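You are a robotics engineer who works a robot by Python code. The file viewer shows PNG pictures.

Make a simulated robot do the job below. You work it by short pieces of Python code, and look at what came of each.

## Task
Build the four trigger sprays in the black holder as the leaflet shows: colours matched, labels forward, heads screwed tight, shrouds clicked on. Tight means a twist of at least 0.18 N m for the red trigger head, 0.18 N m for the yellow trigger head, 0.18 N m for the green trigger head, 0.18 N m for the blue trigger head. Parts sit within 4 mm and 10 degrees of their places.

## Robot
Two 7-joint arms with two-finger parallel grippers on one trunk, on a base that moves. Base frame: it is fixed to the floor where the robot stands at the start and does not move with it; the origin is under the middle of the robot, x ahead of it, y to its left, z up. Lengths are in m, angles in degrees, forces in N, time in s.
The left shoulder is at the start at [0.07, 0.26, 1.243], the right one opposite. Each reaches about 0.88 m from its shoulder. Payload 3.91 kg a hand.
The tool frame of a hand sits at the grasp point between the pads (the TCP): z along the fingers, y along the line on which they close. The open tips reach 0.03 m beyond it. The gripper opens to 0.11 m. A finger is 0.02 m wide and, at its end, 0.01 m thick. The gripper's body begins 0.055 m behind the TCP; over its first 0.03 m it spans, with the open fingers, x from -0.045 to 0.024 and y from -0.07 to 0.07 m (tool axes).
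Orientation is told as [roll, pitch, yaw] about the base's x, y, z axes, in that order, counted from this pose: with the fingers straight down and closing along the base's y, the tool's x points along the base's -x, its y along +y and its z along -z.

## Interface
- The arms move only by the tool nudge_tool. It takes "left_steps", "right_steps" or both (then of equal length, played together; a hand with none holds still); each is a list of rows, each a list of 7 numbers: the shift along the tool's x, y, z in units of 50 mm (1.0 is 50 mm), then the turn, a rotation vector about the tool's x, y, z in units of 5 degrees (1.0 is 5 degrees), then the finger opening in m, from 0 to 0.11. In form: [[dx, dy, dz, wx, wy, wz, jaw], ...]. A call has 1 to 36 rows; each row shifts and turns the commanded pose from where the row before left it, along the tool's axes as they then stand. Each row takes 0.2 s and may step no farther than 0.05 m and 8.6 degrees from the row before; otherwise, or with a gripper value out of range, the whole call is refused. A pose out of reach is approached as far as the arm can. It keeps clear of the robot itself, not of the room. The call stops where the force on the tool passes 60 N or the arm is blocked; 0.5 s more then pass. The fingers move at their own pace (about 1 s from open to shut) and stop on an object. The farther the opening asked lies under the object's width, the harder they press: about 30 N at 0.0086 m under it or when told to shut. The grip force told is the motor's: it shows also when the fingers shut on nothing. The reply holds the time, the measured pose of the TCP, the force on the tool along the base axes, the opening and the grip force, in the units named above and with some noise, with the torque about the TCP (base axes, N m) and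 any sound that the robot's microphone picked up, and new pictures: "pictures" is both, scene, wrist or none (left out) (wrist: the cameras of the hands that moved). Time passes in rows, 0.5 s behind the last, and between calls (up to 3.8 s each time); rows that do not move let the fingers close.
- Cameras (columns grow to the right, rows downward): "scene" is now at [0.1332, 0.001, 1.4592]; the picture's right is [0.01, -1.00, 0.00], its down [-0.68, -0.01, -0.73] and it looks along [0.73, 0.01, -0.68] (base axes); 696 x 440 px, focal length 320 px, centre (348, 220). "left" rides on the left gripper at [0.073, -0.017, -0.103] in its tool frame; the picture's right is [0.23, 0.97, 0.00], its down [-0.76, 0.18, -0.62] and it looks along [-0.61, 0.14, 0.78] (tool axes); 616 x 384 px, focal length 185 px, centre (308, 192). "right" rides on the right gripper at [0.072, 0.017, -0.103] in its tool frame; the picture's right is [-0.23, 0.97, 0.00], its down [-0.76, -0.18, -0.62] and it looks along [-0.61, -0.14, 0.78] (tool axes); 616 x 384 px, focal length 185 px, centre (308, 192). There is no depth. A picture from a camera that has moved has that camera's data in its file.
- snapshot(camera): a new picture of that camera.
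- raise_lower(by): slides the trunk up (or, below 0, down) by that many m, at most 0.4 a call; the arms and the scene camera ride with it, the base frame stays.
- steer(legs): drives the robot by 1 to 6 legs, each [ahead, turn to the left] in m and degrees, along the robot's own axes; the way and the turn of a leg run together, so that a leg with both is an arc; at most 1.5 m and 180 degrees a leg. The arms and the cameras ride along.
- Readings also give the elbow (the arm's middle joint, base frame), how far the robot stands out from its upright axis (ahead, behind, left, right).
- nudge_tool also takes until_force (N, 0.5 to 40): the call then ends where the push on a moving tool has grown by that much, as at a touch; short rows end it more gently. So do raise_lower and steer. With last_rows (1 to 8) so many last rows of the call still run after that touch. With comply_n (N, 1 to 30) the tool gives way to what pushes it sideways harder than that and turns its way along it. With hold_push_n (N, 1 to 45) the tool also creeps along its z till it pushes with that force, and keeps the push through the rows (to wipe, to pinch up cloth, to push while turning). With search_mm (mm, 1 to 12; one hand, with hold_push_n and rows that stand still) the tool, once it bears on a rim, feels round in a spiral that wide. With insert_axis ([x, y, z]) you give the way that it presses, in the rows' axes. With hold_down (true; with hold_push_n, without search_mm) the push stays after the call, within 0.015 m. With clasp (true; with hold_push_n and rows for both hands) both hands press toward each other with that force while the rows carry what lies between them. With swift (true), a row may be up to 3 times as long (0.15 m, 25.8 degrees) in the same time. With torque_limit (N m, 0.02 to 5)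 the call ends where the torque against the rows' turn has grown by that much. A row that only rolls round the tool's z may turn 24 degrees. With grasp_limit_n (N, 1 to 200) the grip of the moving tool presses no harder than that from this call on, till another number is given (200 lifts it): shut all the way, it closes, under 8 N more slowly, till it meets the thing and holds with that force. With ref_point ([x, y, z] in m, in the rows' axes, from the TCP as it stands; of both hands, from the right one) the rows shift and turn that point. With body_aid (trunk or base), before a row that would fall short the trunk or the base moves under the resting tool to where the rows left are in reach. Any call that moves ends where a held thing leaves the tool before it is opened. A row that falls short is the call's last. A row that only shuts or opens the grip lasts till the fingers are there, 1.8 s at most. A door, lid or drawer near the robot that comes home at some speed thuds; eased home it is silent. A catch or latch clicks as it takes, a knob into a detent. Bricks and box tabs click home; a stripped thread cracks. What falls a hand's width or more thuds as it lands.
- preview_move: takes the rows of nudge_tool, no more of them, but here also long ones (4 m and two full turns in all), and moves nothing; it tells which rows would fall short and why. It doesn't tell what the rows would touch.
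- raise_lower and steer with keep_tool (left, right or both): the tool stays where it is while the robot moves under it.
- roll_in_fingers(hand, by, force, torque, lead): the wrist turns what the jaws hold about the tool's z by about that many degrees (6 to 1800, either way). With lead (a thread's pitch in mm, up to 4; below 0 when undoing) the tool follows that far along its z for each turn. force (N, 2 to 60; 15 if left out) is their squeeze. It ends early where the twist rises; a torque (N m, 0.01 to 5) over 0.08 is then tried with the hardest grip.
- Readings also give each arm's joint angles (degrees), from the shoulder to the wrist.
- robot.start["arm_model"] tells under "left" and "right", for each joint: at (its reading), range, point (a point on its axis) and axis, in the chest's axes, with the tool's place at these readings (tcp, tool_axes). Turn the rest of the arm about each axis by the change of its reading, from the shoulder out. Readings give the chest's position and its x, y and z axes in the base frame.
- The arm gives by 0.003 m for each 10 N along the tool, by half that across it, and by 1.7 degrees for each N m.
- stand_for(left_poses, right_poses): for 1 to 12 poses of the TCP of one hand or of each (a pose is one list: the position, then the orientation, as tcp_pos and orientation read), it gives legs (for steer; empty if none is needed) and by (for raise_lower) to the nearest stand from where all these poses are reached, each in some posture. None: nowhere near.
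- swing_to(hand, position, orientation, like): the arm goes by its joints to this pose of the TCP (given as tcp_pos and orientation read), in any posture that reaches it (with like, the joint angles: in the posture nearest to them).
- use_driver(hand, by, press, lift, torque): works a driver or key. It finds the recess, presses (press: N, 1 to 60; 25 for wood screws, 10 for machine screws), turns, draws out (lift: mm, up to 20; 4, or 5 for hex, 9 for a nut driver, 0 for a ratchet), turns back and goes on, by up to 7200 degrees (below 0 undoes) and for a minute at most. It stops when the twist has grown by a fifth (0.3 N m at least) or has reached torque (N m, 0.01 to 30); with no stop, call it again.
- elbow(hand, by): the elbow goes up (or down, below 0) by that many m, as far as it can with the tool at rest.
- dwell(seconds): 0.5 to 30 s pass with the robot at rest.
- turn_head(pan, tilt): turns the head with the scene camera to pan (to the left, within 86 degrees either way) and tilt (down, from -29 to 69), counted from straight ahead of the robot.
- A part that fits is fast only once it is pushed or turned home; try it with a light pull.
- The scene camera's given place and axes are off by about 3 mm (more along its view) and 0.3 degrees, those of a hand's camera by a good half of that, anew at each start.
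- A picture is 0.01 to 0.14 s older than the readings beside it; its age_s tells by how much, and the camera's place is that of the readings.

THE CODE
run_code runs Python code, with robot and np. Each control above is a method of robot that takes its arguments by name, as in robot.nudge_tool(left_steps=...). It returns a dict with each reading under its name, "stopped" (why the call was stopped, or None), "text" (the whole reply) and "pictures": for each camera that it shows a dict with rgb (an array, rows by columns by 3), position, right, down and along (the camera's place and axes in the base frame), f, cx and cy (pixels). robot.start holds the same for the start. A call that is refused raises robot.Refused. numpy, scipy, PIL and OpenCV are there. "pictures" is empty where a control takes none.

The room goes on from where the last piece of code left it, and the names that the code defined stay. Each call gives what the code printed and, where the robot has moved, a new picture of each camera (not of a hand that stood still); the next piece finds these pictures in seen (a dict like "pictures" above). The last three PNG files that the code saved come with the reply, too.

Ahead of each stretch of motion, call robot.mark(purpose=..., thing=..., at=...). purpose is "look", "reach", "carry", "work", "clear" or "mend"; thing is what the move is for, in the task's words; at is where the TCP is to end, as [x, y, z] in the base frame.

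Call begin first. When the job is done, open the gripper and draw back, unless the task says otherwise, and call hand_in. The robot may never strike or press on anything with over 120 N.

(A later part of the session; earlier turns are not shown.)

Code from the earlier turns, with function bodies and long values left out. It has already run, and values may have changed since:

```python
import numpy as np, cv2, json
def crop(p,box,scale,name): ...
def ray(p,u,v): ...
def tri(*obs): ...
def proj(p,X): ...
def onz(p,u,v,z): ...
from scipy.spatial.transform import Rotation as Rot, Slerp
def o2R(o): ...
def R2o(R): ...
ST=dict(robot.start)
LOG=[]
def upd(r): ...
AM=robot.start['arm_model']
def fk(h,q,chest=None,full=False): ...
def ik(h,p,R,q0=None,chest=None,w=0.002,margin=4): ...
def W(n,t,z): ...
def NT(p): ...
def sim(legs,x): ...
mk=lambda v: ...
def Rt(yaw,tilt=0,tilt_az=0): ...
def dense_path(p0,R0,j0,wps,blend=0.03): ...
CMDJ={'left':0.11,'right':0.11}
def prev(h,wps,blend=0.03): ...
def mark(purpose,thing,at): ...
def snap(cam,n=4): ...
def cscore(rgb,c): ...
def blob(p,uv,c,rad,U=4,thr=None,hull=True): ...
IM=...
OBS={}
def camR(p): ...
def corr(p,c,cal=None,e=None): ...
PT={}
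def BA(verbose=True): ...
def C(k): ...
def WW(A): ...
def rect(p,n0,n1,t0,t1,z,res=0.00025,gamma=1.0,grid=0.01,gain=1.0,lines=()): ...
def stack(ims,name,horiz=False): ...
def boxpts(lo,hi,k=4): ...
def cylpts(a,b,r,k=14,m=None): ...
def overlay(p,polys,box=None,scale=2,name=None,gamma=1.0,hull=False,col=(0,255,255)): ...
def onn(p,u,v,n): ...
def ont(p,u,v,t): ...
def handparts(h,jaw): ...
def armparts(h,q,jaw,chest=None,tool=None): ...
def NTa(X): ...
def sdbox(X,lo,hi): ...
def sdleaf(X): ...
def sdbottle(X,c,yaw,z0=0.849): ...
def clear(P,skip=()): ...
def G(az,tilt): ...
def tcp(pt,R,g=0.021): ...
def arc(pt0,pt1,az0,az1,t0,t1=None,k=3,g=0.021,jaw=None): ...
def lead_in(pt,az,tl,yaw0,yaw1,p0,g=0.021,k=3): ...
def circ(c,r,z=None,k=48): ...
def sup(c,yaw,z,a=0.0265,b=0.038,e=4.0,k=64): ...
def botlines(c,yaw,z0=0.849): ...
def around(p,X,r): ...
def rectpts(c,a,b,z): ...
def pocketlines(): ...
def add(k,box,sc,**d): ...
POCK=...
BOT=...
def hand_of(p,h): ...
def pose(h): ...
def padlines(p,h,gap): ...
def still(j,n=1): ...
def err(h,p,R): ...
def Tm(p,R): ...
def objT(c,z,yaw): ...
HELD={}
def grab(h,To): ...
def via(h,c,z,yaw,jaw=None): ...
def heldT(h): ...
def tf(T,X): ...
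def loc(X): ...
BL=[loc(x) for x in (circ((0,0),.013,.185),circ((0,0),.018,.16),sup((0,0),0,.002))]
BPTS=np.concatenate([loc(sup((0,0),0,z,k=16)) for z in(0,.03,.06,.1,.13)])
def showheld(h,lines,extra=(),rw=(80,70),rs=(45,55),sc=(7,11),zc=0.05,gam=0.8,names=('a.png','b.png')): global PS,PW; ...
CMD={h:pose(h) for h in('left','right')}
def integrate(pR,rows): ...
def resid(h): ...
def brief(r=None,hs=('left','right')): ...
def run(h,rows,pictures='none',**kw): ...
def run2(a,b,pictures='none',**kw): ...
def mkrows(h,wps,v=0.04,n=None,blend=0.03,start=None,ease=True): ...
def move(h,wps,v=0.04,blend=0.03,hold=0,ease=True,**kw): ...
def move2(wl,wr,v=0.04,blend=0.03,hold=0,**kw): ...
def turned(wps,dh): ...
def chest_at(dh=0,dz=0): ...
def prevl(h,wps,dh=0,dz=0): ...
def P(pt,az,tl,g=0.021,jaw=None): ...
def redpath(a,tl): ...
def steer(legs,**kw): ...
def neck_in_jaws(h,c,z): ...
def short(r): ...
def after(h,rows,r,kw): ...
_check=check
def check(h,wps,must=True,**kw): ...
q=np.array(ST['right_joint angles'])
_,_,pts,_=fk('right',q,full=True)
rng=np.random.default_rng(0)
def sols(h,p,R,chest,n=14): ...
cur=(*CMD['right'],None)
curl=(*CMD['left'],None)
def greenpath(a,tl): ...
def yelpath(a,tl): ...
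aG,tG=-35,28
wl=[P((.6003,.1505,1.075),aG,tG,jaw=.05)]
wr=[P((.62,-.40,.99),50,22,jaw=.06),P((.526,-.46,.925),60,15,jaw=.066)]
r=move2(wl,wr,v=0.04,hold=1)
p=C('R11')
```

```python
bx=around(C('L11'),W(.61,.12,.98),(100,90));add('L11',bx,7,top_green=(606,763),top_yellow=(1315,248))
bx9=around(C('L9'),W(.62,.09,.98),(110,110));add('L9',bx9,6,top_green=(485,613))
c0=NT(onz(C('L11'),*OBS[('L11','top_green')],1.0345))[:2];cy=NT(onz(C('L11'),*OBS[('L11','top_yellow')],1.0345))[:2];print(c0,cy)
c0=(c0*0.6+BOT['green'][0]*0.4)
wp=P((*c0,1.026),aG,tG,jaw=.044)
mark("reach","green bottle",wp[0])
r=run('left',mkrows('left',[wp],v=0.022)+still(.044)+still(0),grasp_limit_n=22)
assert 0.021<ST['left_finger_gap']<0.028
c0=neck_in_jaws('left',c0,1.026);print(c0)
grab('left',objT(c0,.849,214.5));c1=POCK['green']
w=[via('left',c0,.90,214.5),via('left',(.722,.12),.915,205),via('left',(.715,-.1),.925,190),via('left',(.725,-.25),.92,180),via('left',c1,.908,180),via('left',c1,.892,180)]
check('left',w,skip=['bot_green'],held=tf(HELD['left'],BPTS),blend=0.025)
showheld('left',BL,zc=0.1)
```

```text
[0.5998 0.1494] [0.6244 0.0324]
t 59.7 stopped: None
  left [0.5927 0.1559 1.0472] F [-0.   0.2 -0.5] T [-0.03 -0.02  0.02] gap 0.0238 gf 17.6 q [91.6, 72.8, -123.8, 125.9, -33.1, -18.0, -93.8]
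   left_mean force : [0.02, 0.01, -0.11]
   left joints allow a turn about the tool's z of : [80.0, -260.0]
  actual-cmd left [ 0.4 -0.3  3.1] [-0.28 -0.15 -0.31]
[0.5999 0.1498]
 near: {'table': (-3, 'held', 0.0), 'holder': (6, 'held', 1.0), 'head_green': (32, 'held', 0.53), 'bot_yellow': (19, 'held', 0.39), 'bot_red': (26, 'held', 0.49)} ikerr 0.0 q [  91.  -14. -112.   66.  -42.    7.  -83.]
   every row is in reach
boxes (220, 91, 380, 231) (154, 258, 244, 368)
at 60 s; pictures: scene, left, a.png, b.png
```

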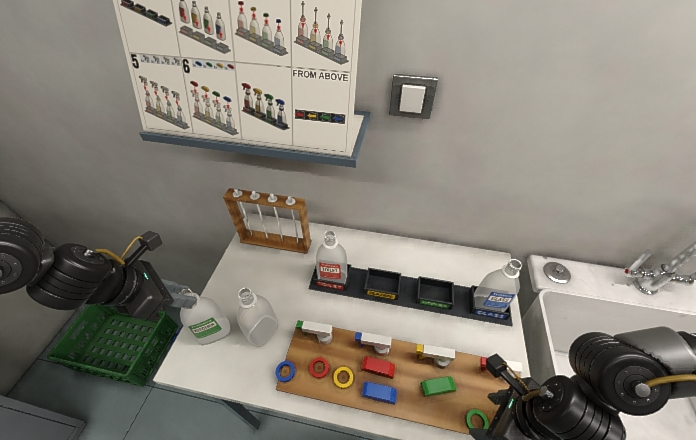

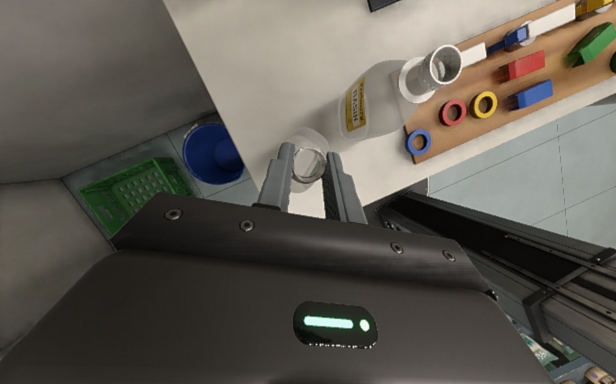

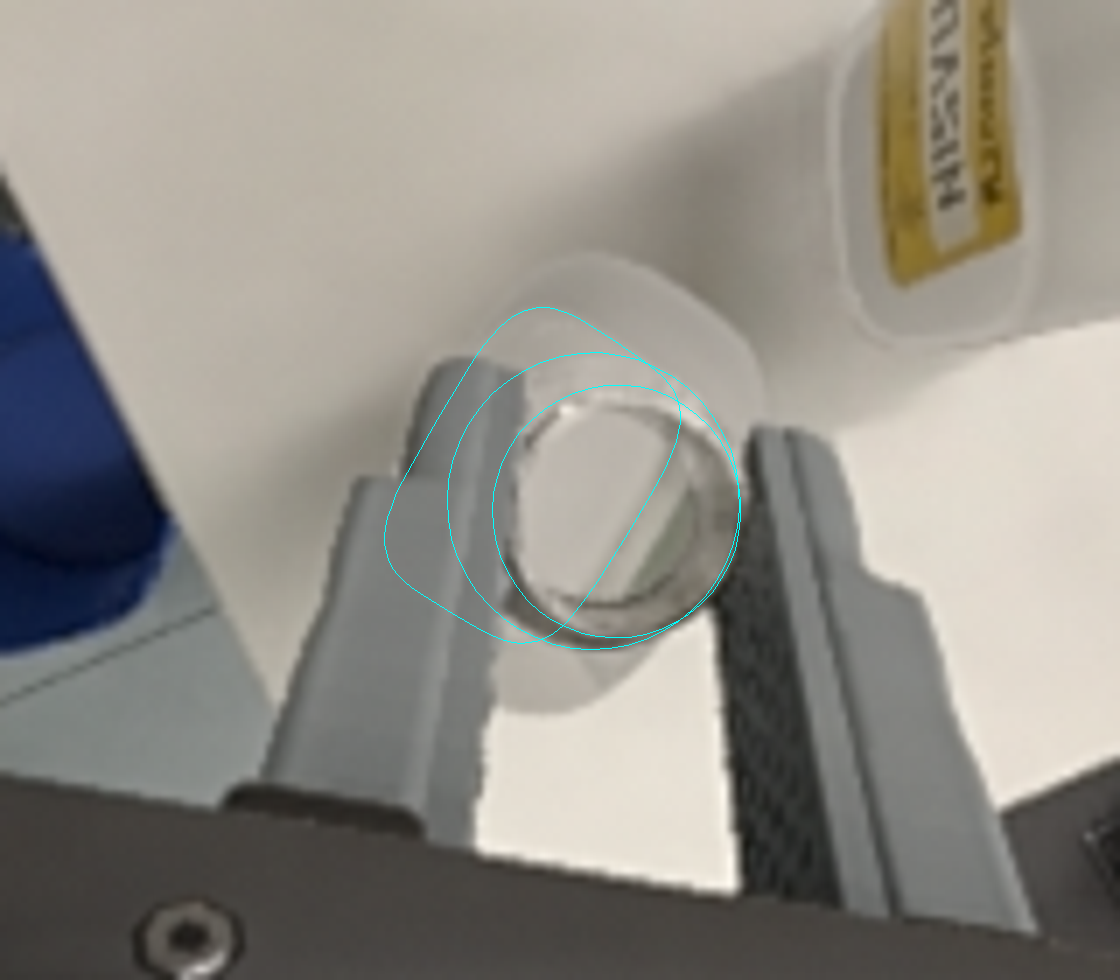

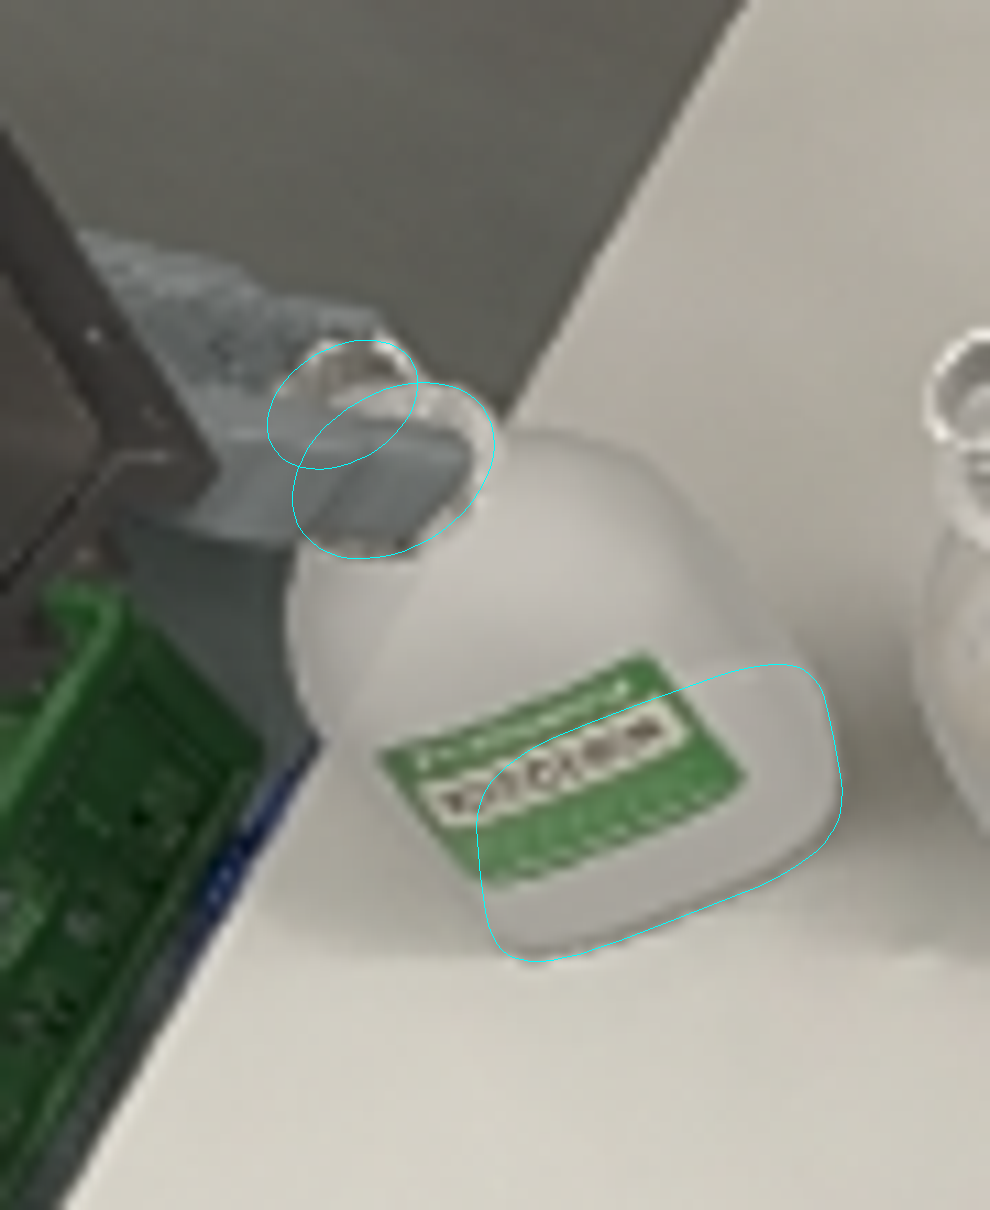

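```python
def shiftcmd(h,d): CMD[h]=(CMD[h][0]+W(*d)/1000,CMD[h][1])
shiftcmd('left',(0.2,-0.3,1.8));shiftcmd('right',(0,.5,.4))
mark("carry","green bottle",via('left',c1,.855,180)[0])
r=move('left',w,v=0.036,blend=0.025,hold=1)
print(NT(heldT('left')[:3,3]))
showheld('left',BL,[rectpts(c1,.029,.04,.885)],zc=0.06)
```

```text
t 64.4 stopped: None
  left [ 0.7955 -0.3614  1.0914] F [ 0.5 -0.1 -0.2] T [-0.03 -0.02  0.02] gap 0.0238 gf 17.8 q [90.1, -13.3, -110.7, 65.5, -42.4, 6.6, -83.6]
   left joints allow a turn about the tool's z of : [120.0, -300.0]
  actual-cmd left [ 1.  -0.3  0.7] [-0.38 -0.04  0.07]
[ 0.7993 -0.3726  0.8928]
boxes (218, 90, 378, 230) (397, 221, 487, 331)
at 64 s; pictures: scene, left, a.png, b.png
```

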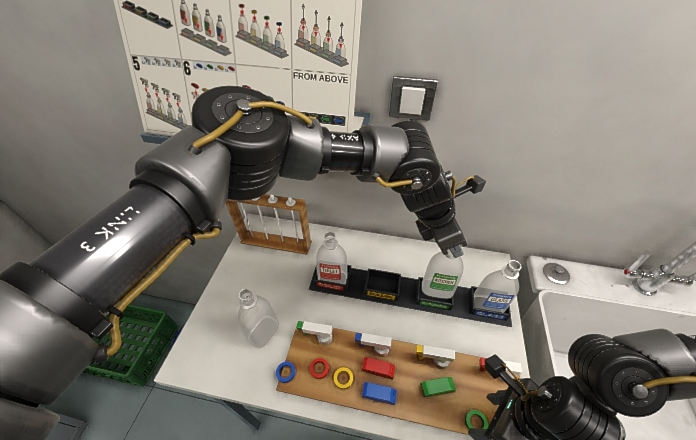

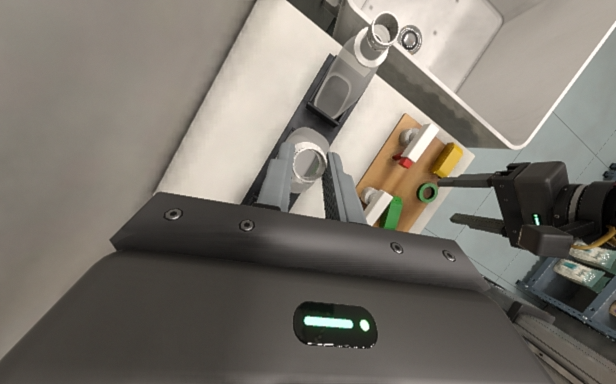

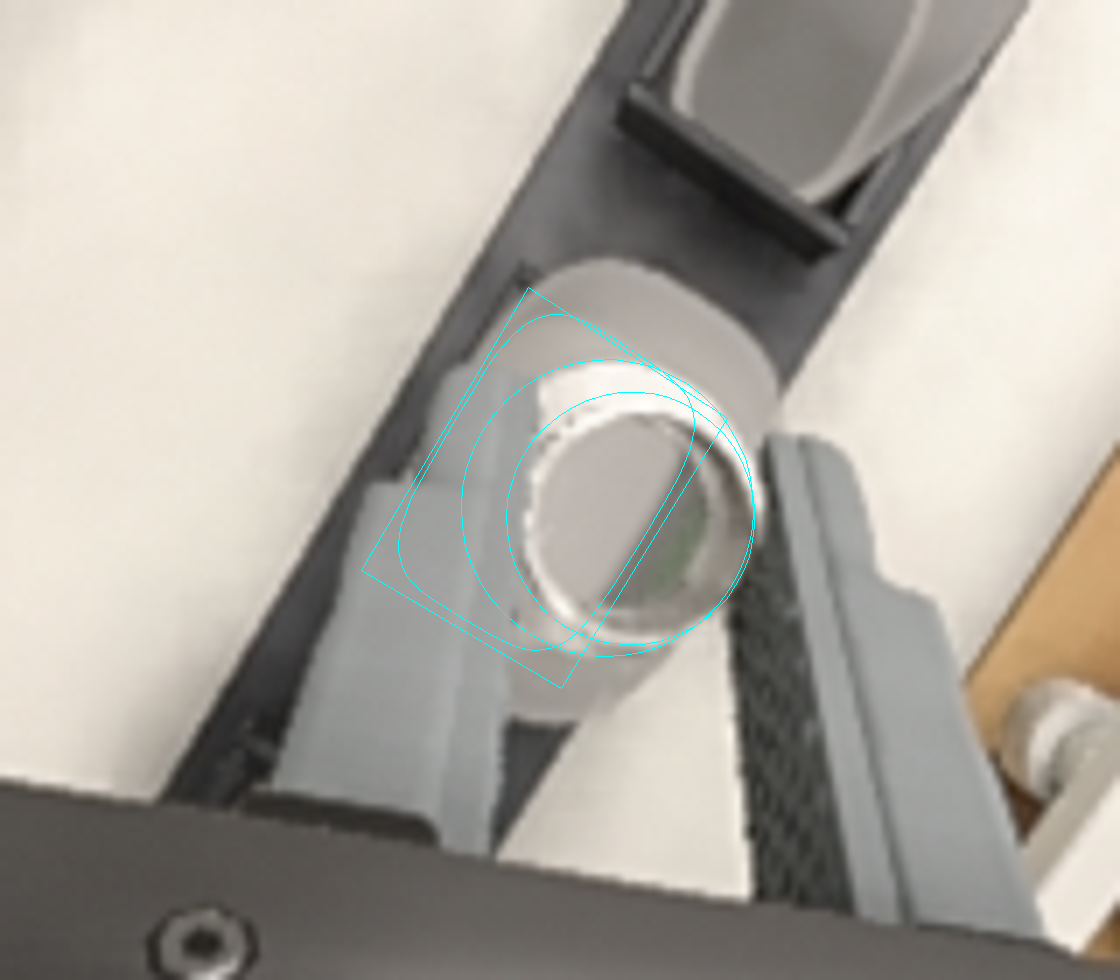

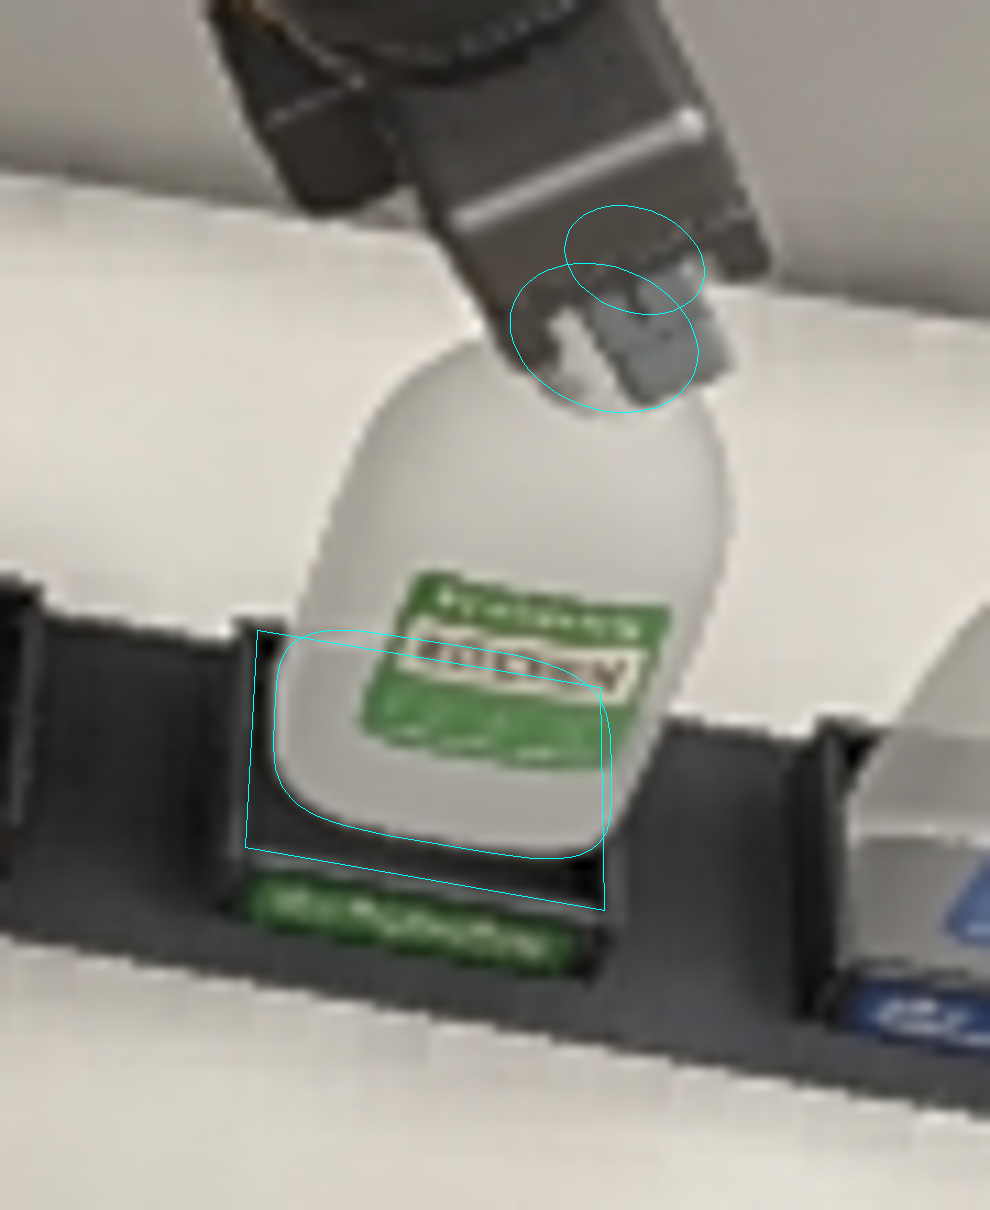

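```python
IM['L12']=(snap('left',3),'left',1)
c1b=c1+[-0.0008,0.0012]
r=move('left',[via('left',c1b,.888,180),via('left',c1b,.849,180)],v=0.0045,blend=0,ease=False,until_force=3)
print(NT(heldT('left')[:3,3]))
showheld('left',BL,[rectpts(c1,.029,.04,.885)],zc=0.08)
```

```text
t 67.1 stopped: stopped in row 10 (left hand): the force on the tool changed by as much as was asked; the commanded pose now lies on the row's line, as far along as the tool got
  left [ 0.7939 -0.3607  1.052 ] F [-0.4 -1.1  1.8] T [ 0.01 -0.01 -0.03] gap 0.0237 gf 17.8 q [85.9, -14.1, -113.2, 62.3, -39.8, 5.6, -86.1]
   left joints allow a turn about the tool's z of : [110.0, -280.0]
   stopped in row 10 (left hand) : the force on the tool changed by as much as was asked; the commanded pose now lies on the row's line, as far along as the tool got
  (re-based) left (array([ 0.9, -0.6,  4.2]), array([-0.39, -0.07,  0.05]))
[ 0.7984 -0.3717  0.8533]
boxes (219, 90, 379, 230) (394, 225, 484, 335)
at 67 s; pictures: scene, left, a.png, b.png
```

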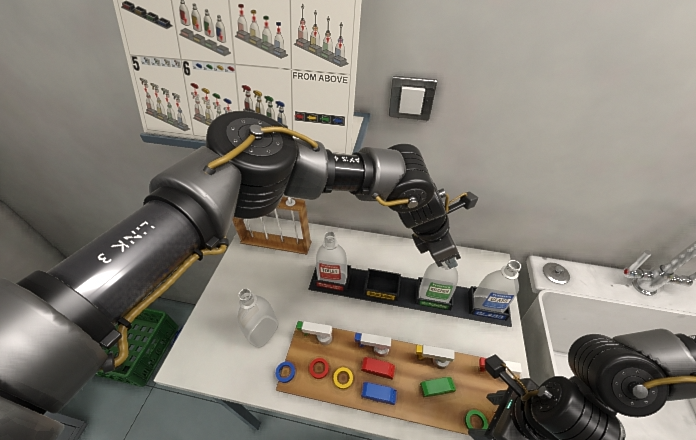

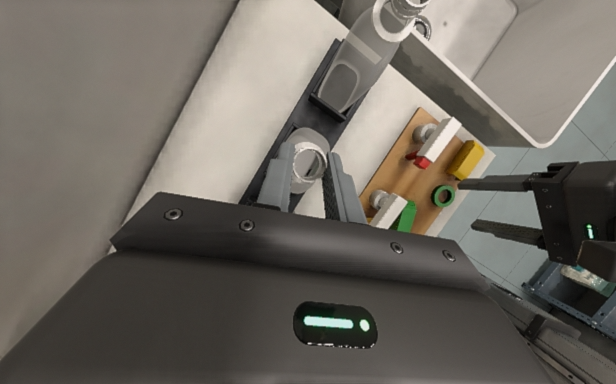

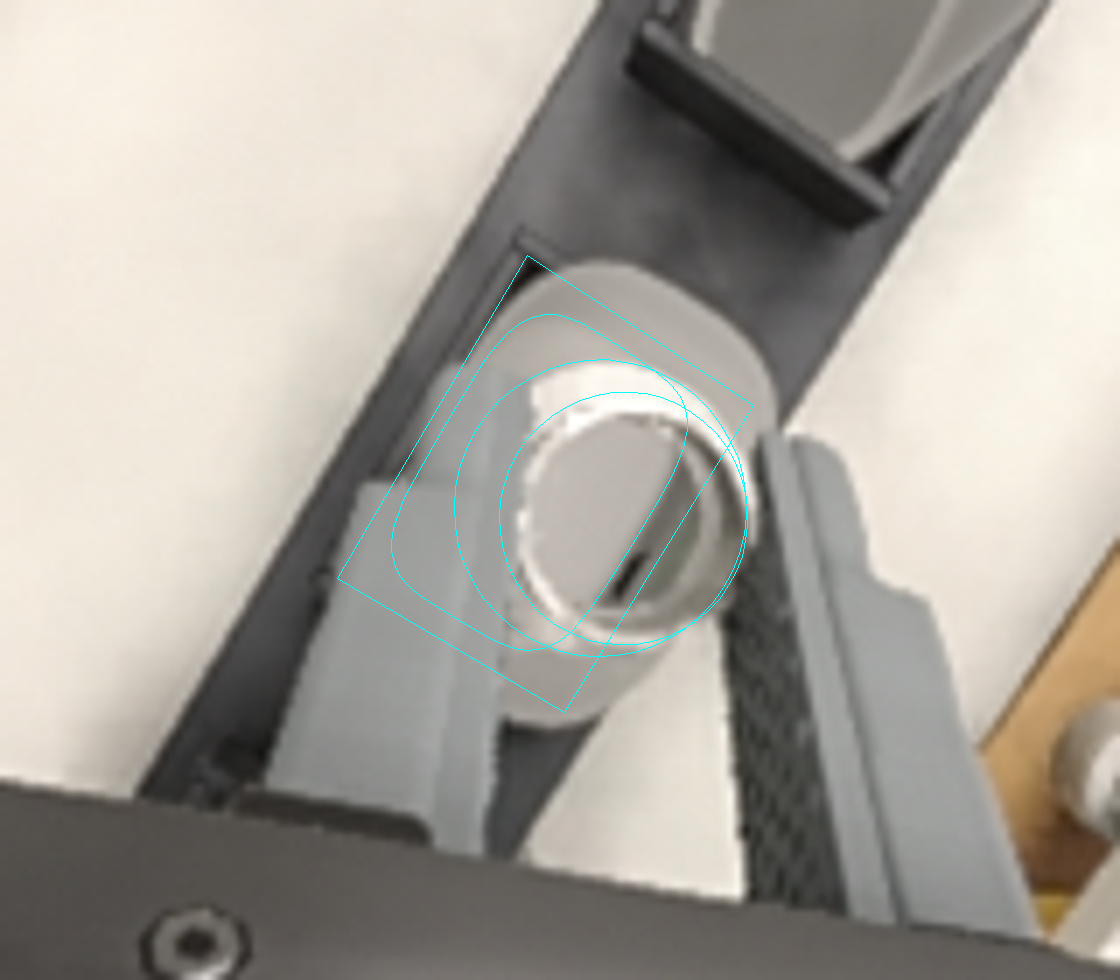

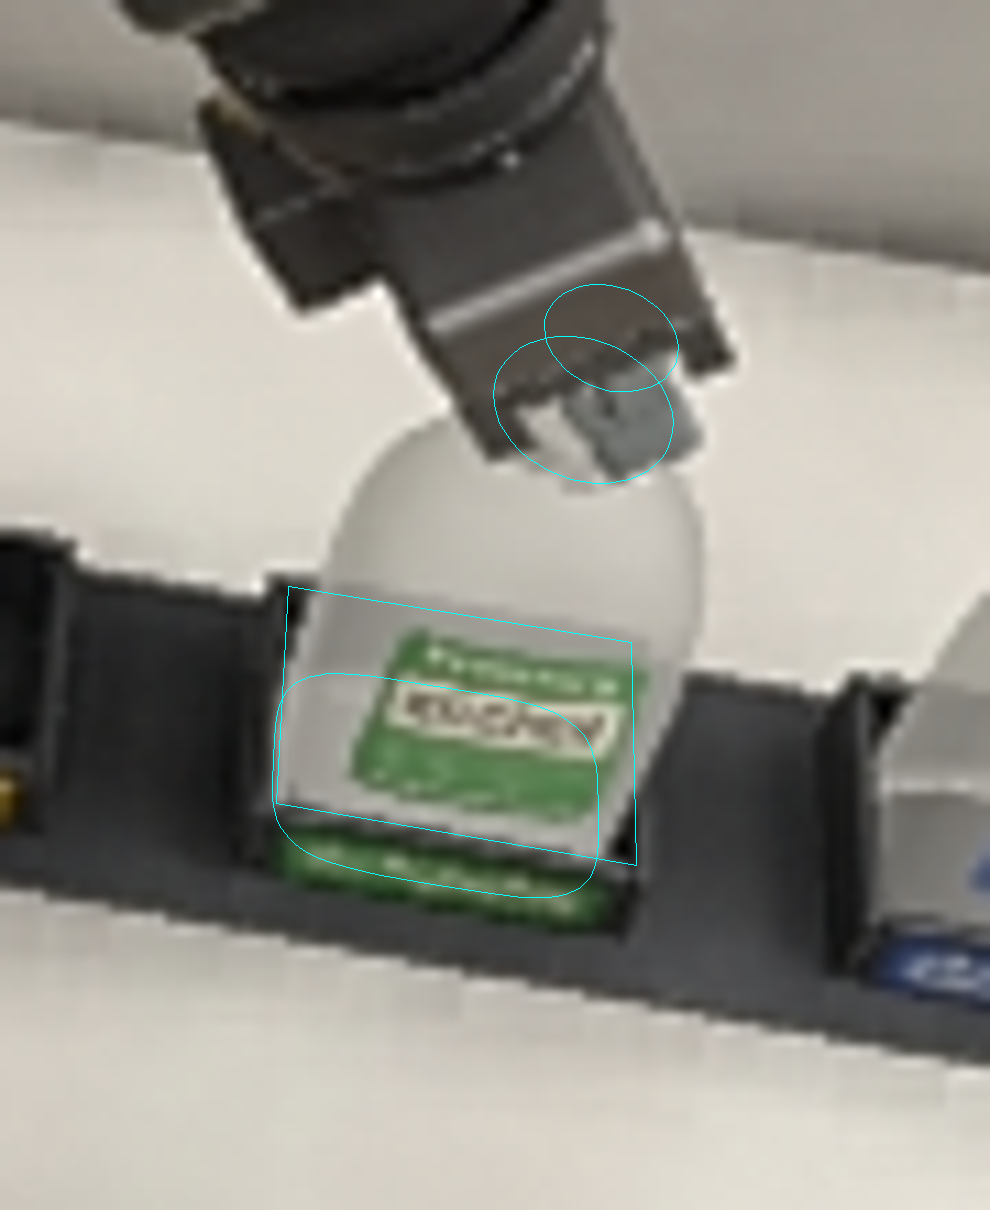

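```python
BOT['green']=(np.array([0.7984,-0.3712]),180,.8545)
aY,tY=-125,22
p0,R0_=CMD['left'];cy=np.array([0.6242,0.0328])
wl=[(p0+W(-.003,.008,.05),R0_,.05),P((.725,-.2,1.09),-85,26),P((*cy,1.085),aY,tY),P((*cy,1.068),aY,tY)]
CMDJ['left']=.05
check('left',wl,skip=[('bot_green','f1'),('bot_green','f2')],blend=0.02)
mark("clear","green bottle",wl[0][0]);run('left',still(.05))
mark("reach","yellow bottle",wl[-1][0])
r=move('left',wl,v=0.042,blend=0.02,hold=1)
IM['L13']=(snap('left',3),'left',1);IM['P13']=(snap('scene',4),'scene',1)
p=C('L13');bx=around(p,W(*cy,.98),(70,60));overlay(p,botlines(cy,72),bx,10,'a.png');print(bx)
```

```text
near: {'shelf': (34, 'j6', 0.25), 'bot_yellow': (22, 'f1', 1.0)} ikerr 0.0 q [ 105.   37. -131.  111.  -46.   20. -151.]
   every row is in reach
t 67.7 stopped: None
  left [ 0.7941 -0.3615  1.0516] F [-0.  -0.4  0.7] T [-0.02  0.02  0.02] gap 0.0498 gf 0.2 q [85.8, -14.0, -113.2, 62.5, -39.7, 5.5, -86.1]
   left_mean force : [-0.06, 0.01, 0.3]
   left joints allow a turn about the tool's z of : [110.0, -280.0]
  actual-cmd left [-1.5  0.8 -0.4] [0.05 0.01 0.01]
t 71.0 stopped: None
  left [0.6264 0.0424 1.0925] F [ 0.2 -0.3  0.5] T [-0.03 -0.01  0.  ] gap 0.0498 gf 0.1 q [103.6, 37.9, -127.8, 110.5, -49.1, 20.1, -152.0]
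   left joints allow a turn about the tool's z of : [20.0, -330.0]
  actual-cmd left [-2.1  0.4  3.8] [-0.01  0.31  0.15]
(229, 92, 369, 212)
at 71 s; pictures: scene, left, a.png
```

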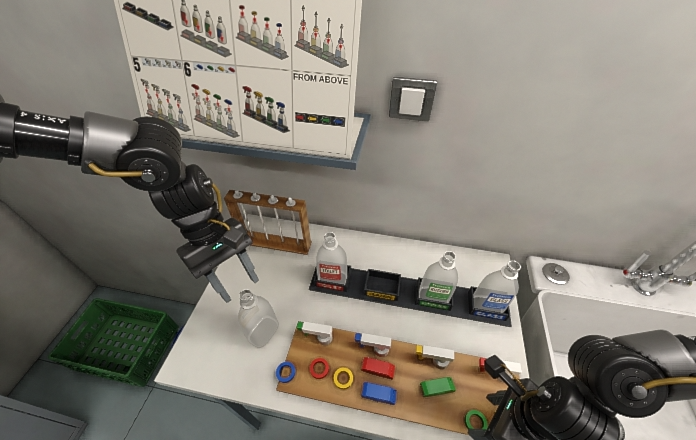

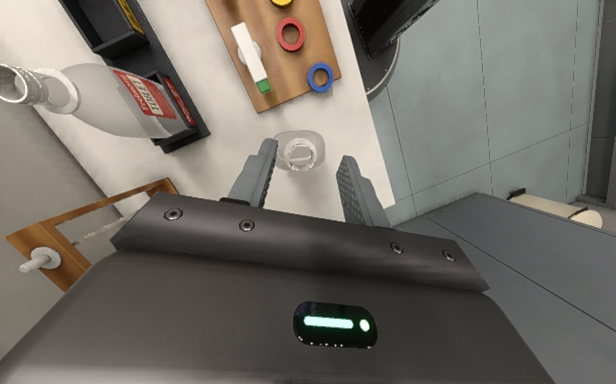

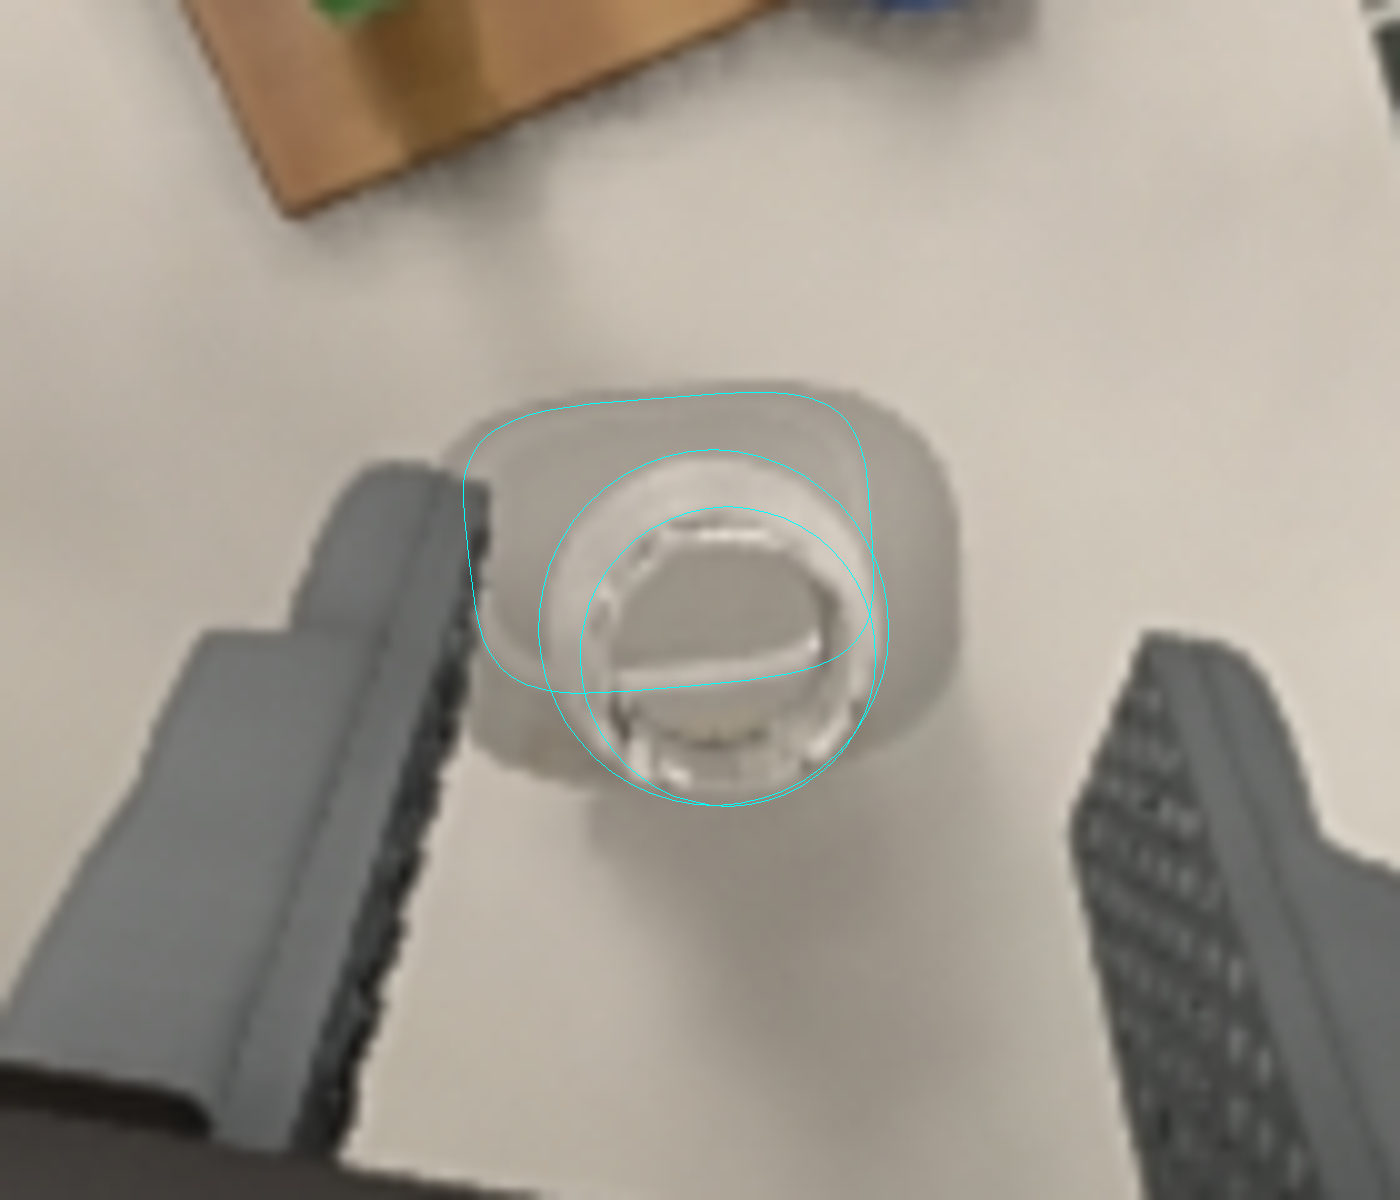

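```python
def after(h,rows,r,kw):
    CMDJ[h]=rows[-1][6];c0_=CMD[h];CMD[h]=integrate(c0_,rows)
    if any(k in kw for k in('hold_push_n','comply_n','search_mm')) or short(r):
        print('  (re-based)',h,resid(h));CMD[h]=pose(h)
    elif r['stopped']:
        a,A=pose(h);best=None;cur=c0_
        for row in rows:
            for s in np.linspace(0,1,21):
                p_,R_=integrate(cur,[np.array(row)*s]);d=np.linalg.norm(p_-a)+0.1*Rot.from_matrix(R_.T@A).magnitude()
                if best is None or d<best[0]: best=(d,p_,R_)
            cur=integrate(cur,[row])
        CMD[h]=best[1:];print('  (on the line) actual-cmd',h,*resid(h))
    else: print('  actual-cmd',h,*resid(h))
add('L13',bx,10,top_yellow=(730,662))
shiftcmd('left',(-1.5,.3,2.5))
wp=P((*cy,1.025),aY,tY,jaw=.044)
mark("reach","yellow bottle",wp[0])
r=run('left',mkrows('left',[wp],v=0.022)+still(.044)+still(0),grasp_limit_n=22)
assert 0.021<ST['left_finger_gap']<0.028
c0=neck_in_jaws('left',cy,1.026);print(c0)
grab('left',objT(c0,.849,72));c1=POCK['yellow']
w=[via('left',c0,.905,72),via('left',(.70,-.02),.925,105),via('left',(.705,-.17),.925,160),via('left',(.73,-.236),.915,180),via('left',c1,.905,180),via('left',c1,.892,180)]
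check('left',w,skip=['bot_yellow'],held=tf(HELD['left'],BPTS),blend=0.022)
```

```text
t 73.4 stopped: None
  left [0.6276 0.0396 1.0448] F [ 0.4 -0.   0.6] T [-0.02  0.02 -0.03] gap 0.0235 gf 20.0 q [97.4, 36.2, -128.6, 106.4, -46.6, 16.7, -154.7]
   left_mean force : [0.04, 0.1, 0.05]
   left joints allow a turn about the tool's z of : [20.0, -330.0]
  actual-cmd left [ 0.5 -0.6  0.1] [0.13 0.14 0.02]
[0.6247 0.0324]
 near: {'table': (0, 'held', 0.0), 'holder': (6, 'held', 1.0), 'head_green': (6, 'held', 0.29), 'head_blue': (18, 'held', 0.68), 'bot_red': (31, 'held', 0.45)} ikerr 0.0 q [  94.   -5. -112.   84.  -58.  -13.  -26.]
   every row is in reach
at 73 s; pictures: scene, left
```

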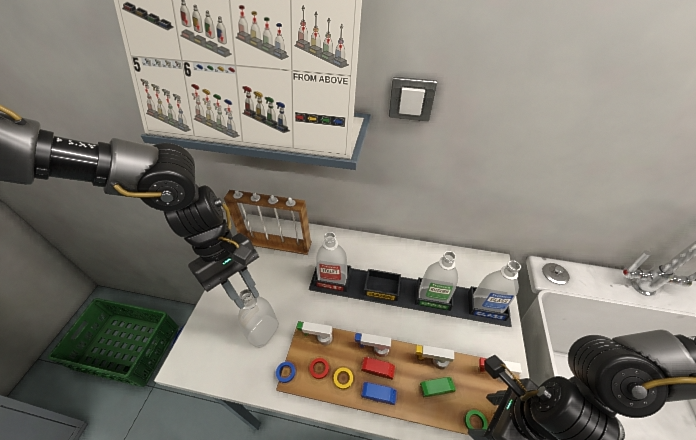

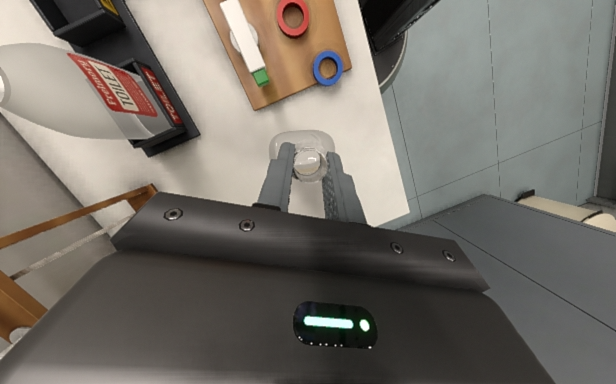

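```python
w=[via('left',c0+[.005,.003],.925,75),via('left',(.70,0.0),.942,105),via('left',(.705,-.17),.942,160),via('left',(.735,-.236),.92,180),via('left',c1,.905,180),via('left',c1,.892,180)]
w=[via('left',c0,.88,72)]+w
check('left',w,skip=['bot_yellow'],held=tf(HELD['left'],BPTS),blend=0.022)
mark("carry","yellow bottle",via('left',c1,.855,180)[0])
r=move('left',w,v=0.038,blend=0.022,hold=1)
print(NT(heldT('left')[:3,3]))
showheld('left',BL,[rectpts(c1,.029,.04,.885)],zc=0.06)
```

```text
near: {'table': (0, 'held', 0.0), 'holder': (6, 'held', 1.0), 'head_green': (25, 'held', 0.42), 'head_blue': (29, 'held', 0.71), 'bot_red': (31, 'held', 0.55)} ikerr 0.0 q [  95.   -5. -113.   84.  -57.  -13.  -25.]
   every row is in reach
t 75.3 stopped: stopped in row 8 (left hand): the held thing left the tool; the commanded pose is now the measured one
  left [0.6809 0.0194 1.1318] F [0.2 0.4 0.2] T [-0.03 -0.01 -0.01] gap 0.0 gf 14.8 q [104.1, 38.0, -119.5, 107.1, -50.5, 19.6, -128.4]
   left joints allow a turn about the tool's z of : [50.0, -300.0]
   stopped in row 8 (left hand) : the held thing left the tool; the commanded pose is now the measured one
  (on the line) actual-cmd left [0.2 0.6 0.2] [ 0.02  0.5  -0.27]
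[0.6771 0.0113 0.9372]
boxes (220, 80, 380, 220) (223, 228, 313, 338)
at 77 s; pictures: scene, left, a.png, b.png
```

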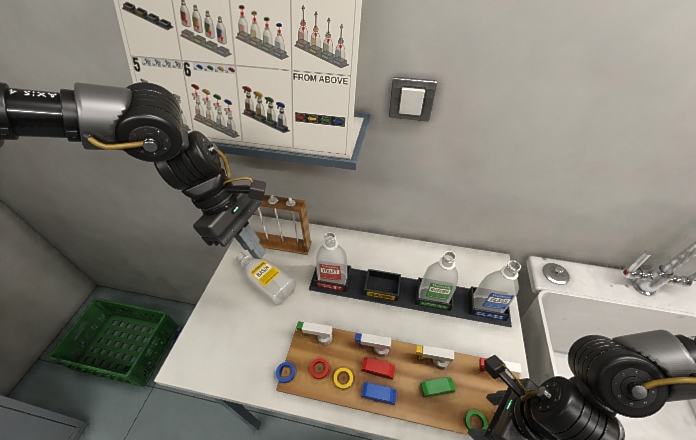

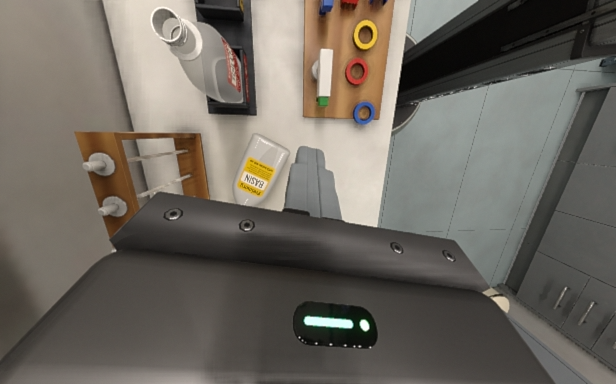

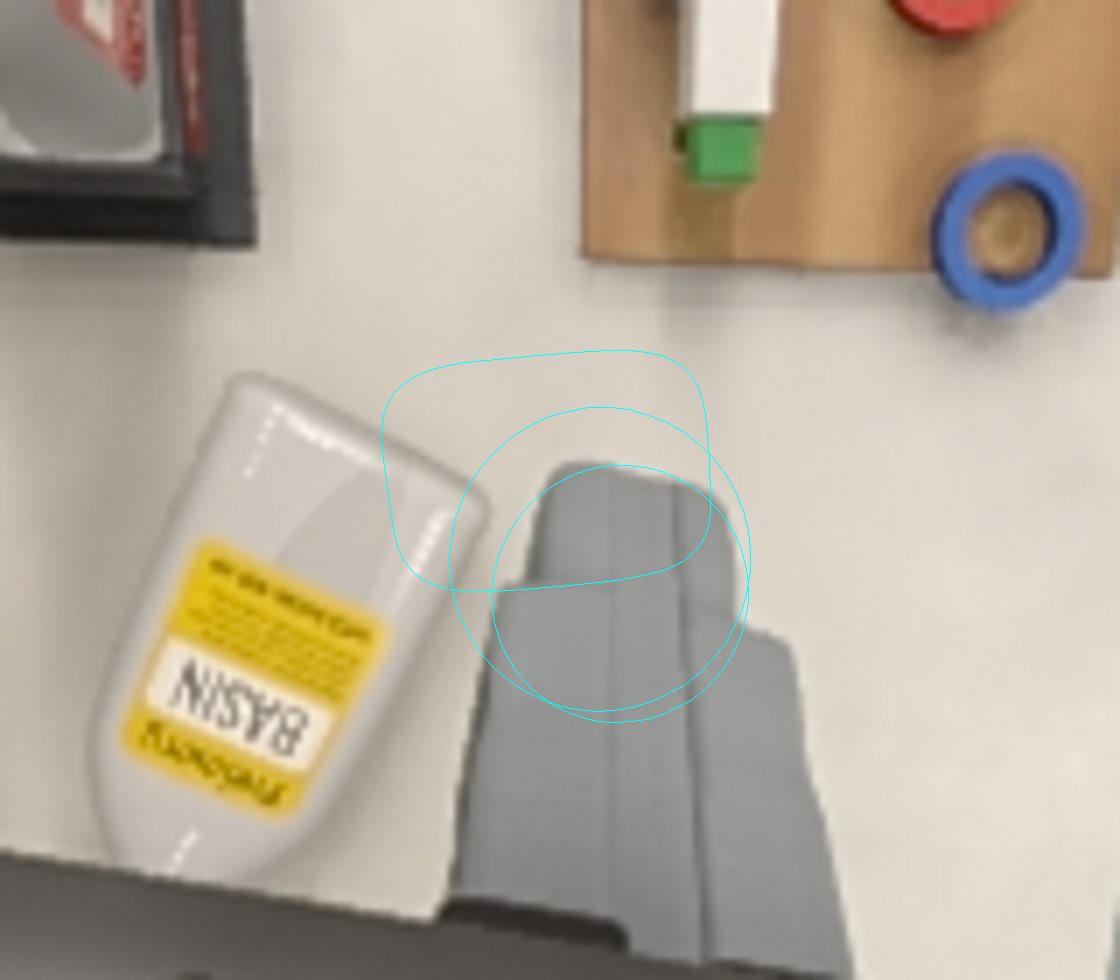

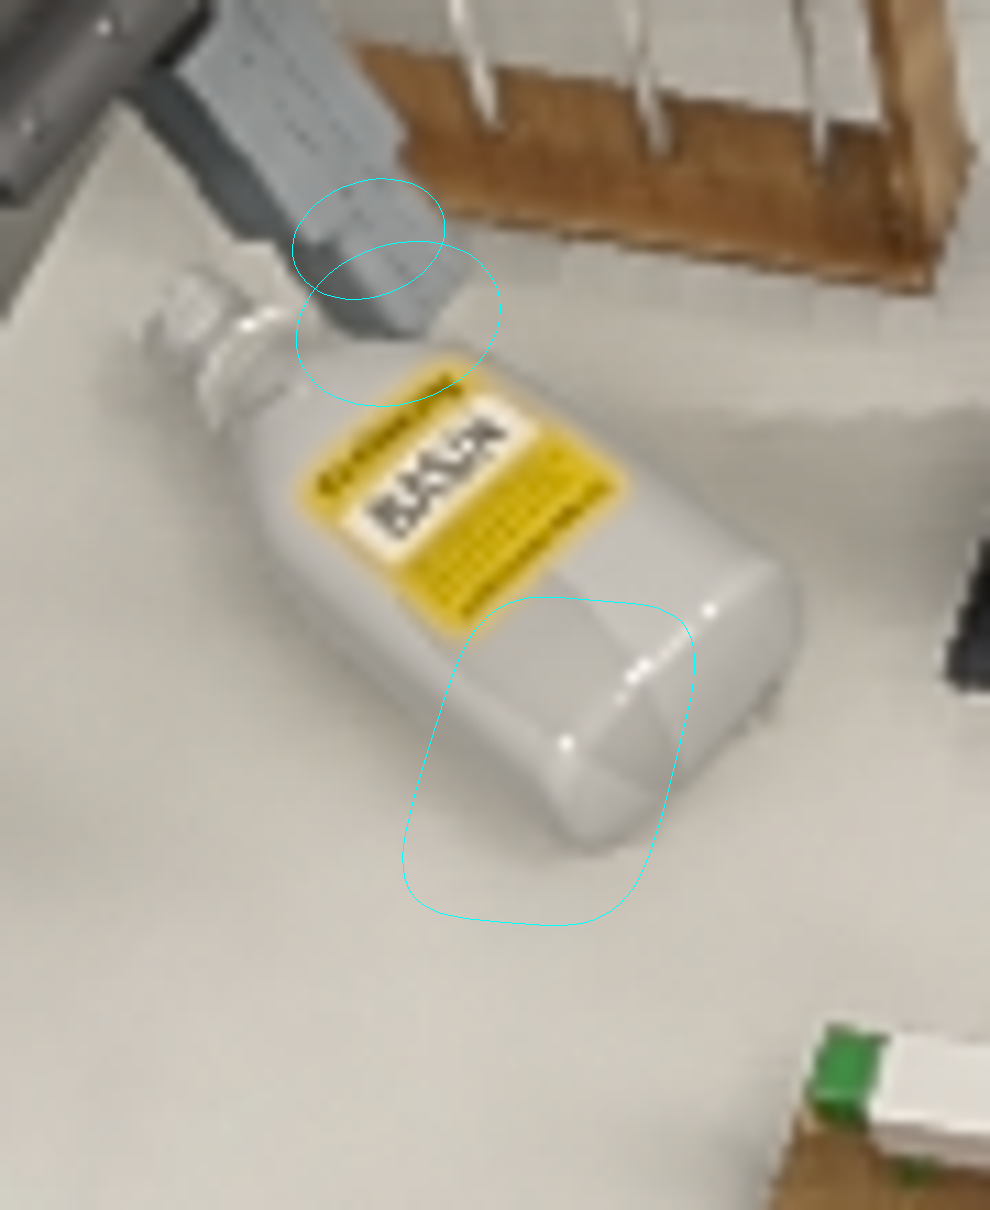

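```python
CMD['left']=pose('left');CMDJ['left']=0.0
print(LOG[-1]['text'][-600:])
IM['L14']=(snap('left',4),'left',1);IM['P14']=(snap('scene',5),'scene',1)
stack([rect(C(k),0.66,0.92,-0.08,0.22,0.8755,res=0.0004,gamma=1.6,gain=1.25) for k in('L14','P14')],'a.png',True)
stack([rect(C(k),0.70,0.86,-0.02,0.14,0.902,res=0.0002,gamma=1.2,gain=1.1) for k in('L14','P14')],'b.png',True)
stack([overlay(C(k),[],(150,170,560,420),3.6) for k in('P13','P14')],'c.png')
```

```text
ap: 0.0661
right_gripper_force: 0.0
right_joint angles: [64.1, 51.5, -123.8, 135.4, -34.3, -51.9, -85.5]
right_elbow: [0.7876, -0.5392, 1.2817]
left joints allow a turn about the tool's z of: [50.0, -300.0]
trunk travel left (down, up): [-0.919, 0.021]
robot x, y, heading: [0.2906, -0.1711, 24.9]
stands out: [0.565, 0.284, 0.552, 0.617]
chest position: [0.2924, -0.1733, 1.4083]
chest axes: [[0.9061, 0.423, 0.0002], [-0.423, 0.9061, -0.0005], [-0.0004, 0.0004, 1.0]]
head pan, tilt: [3.1, 48.0]
stopped in row 8 (left hand): the held thing left the tool; the commanded pose is now the measured one
at 77 s; pictures: a.png, b.png, c.png
```

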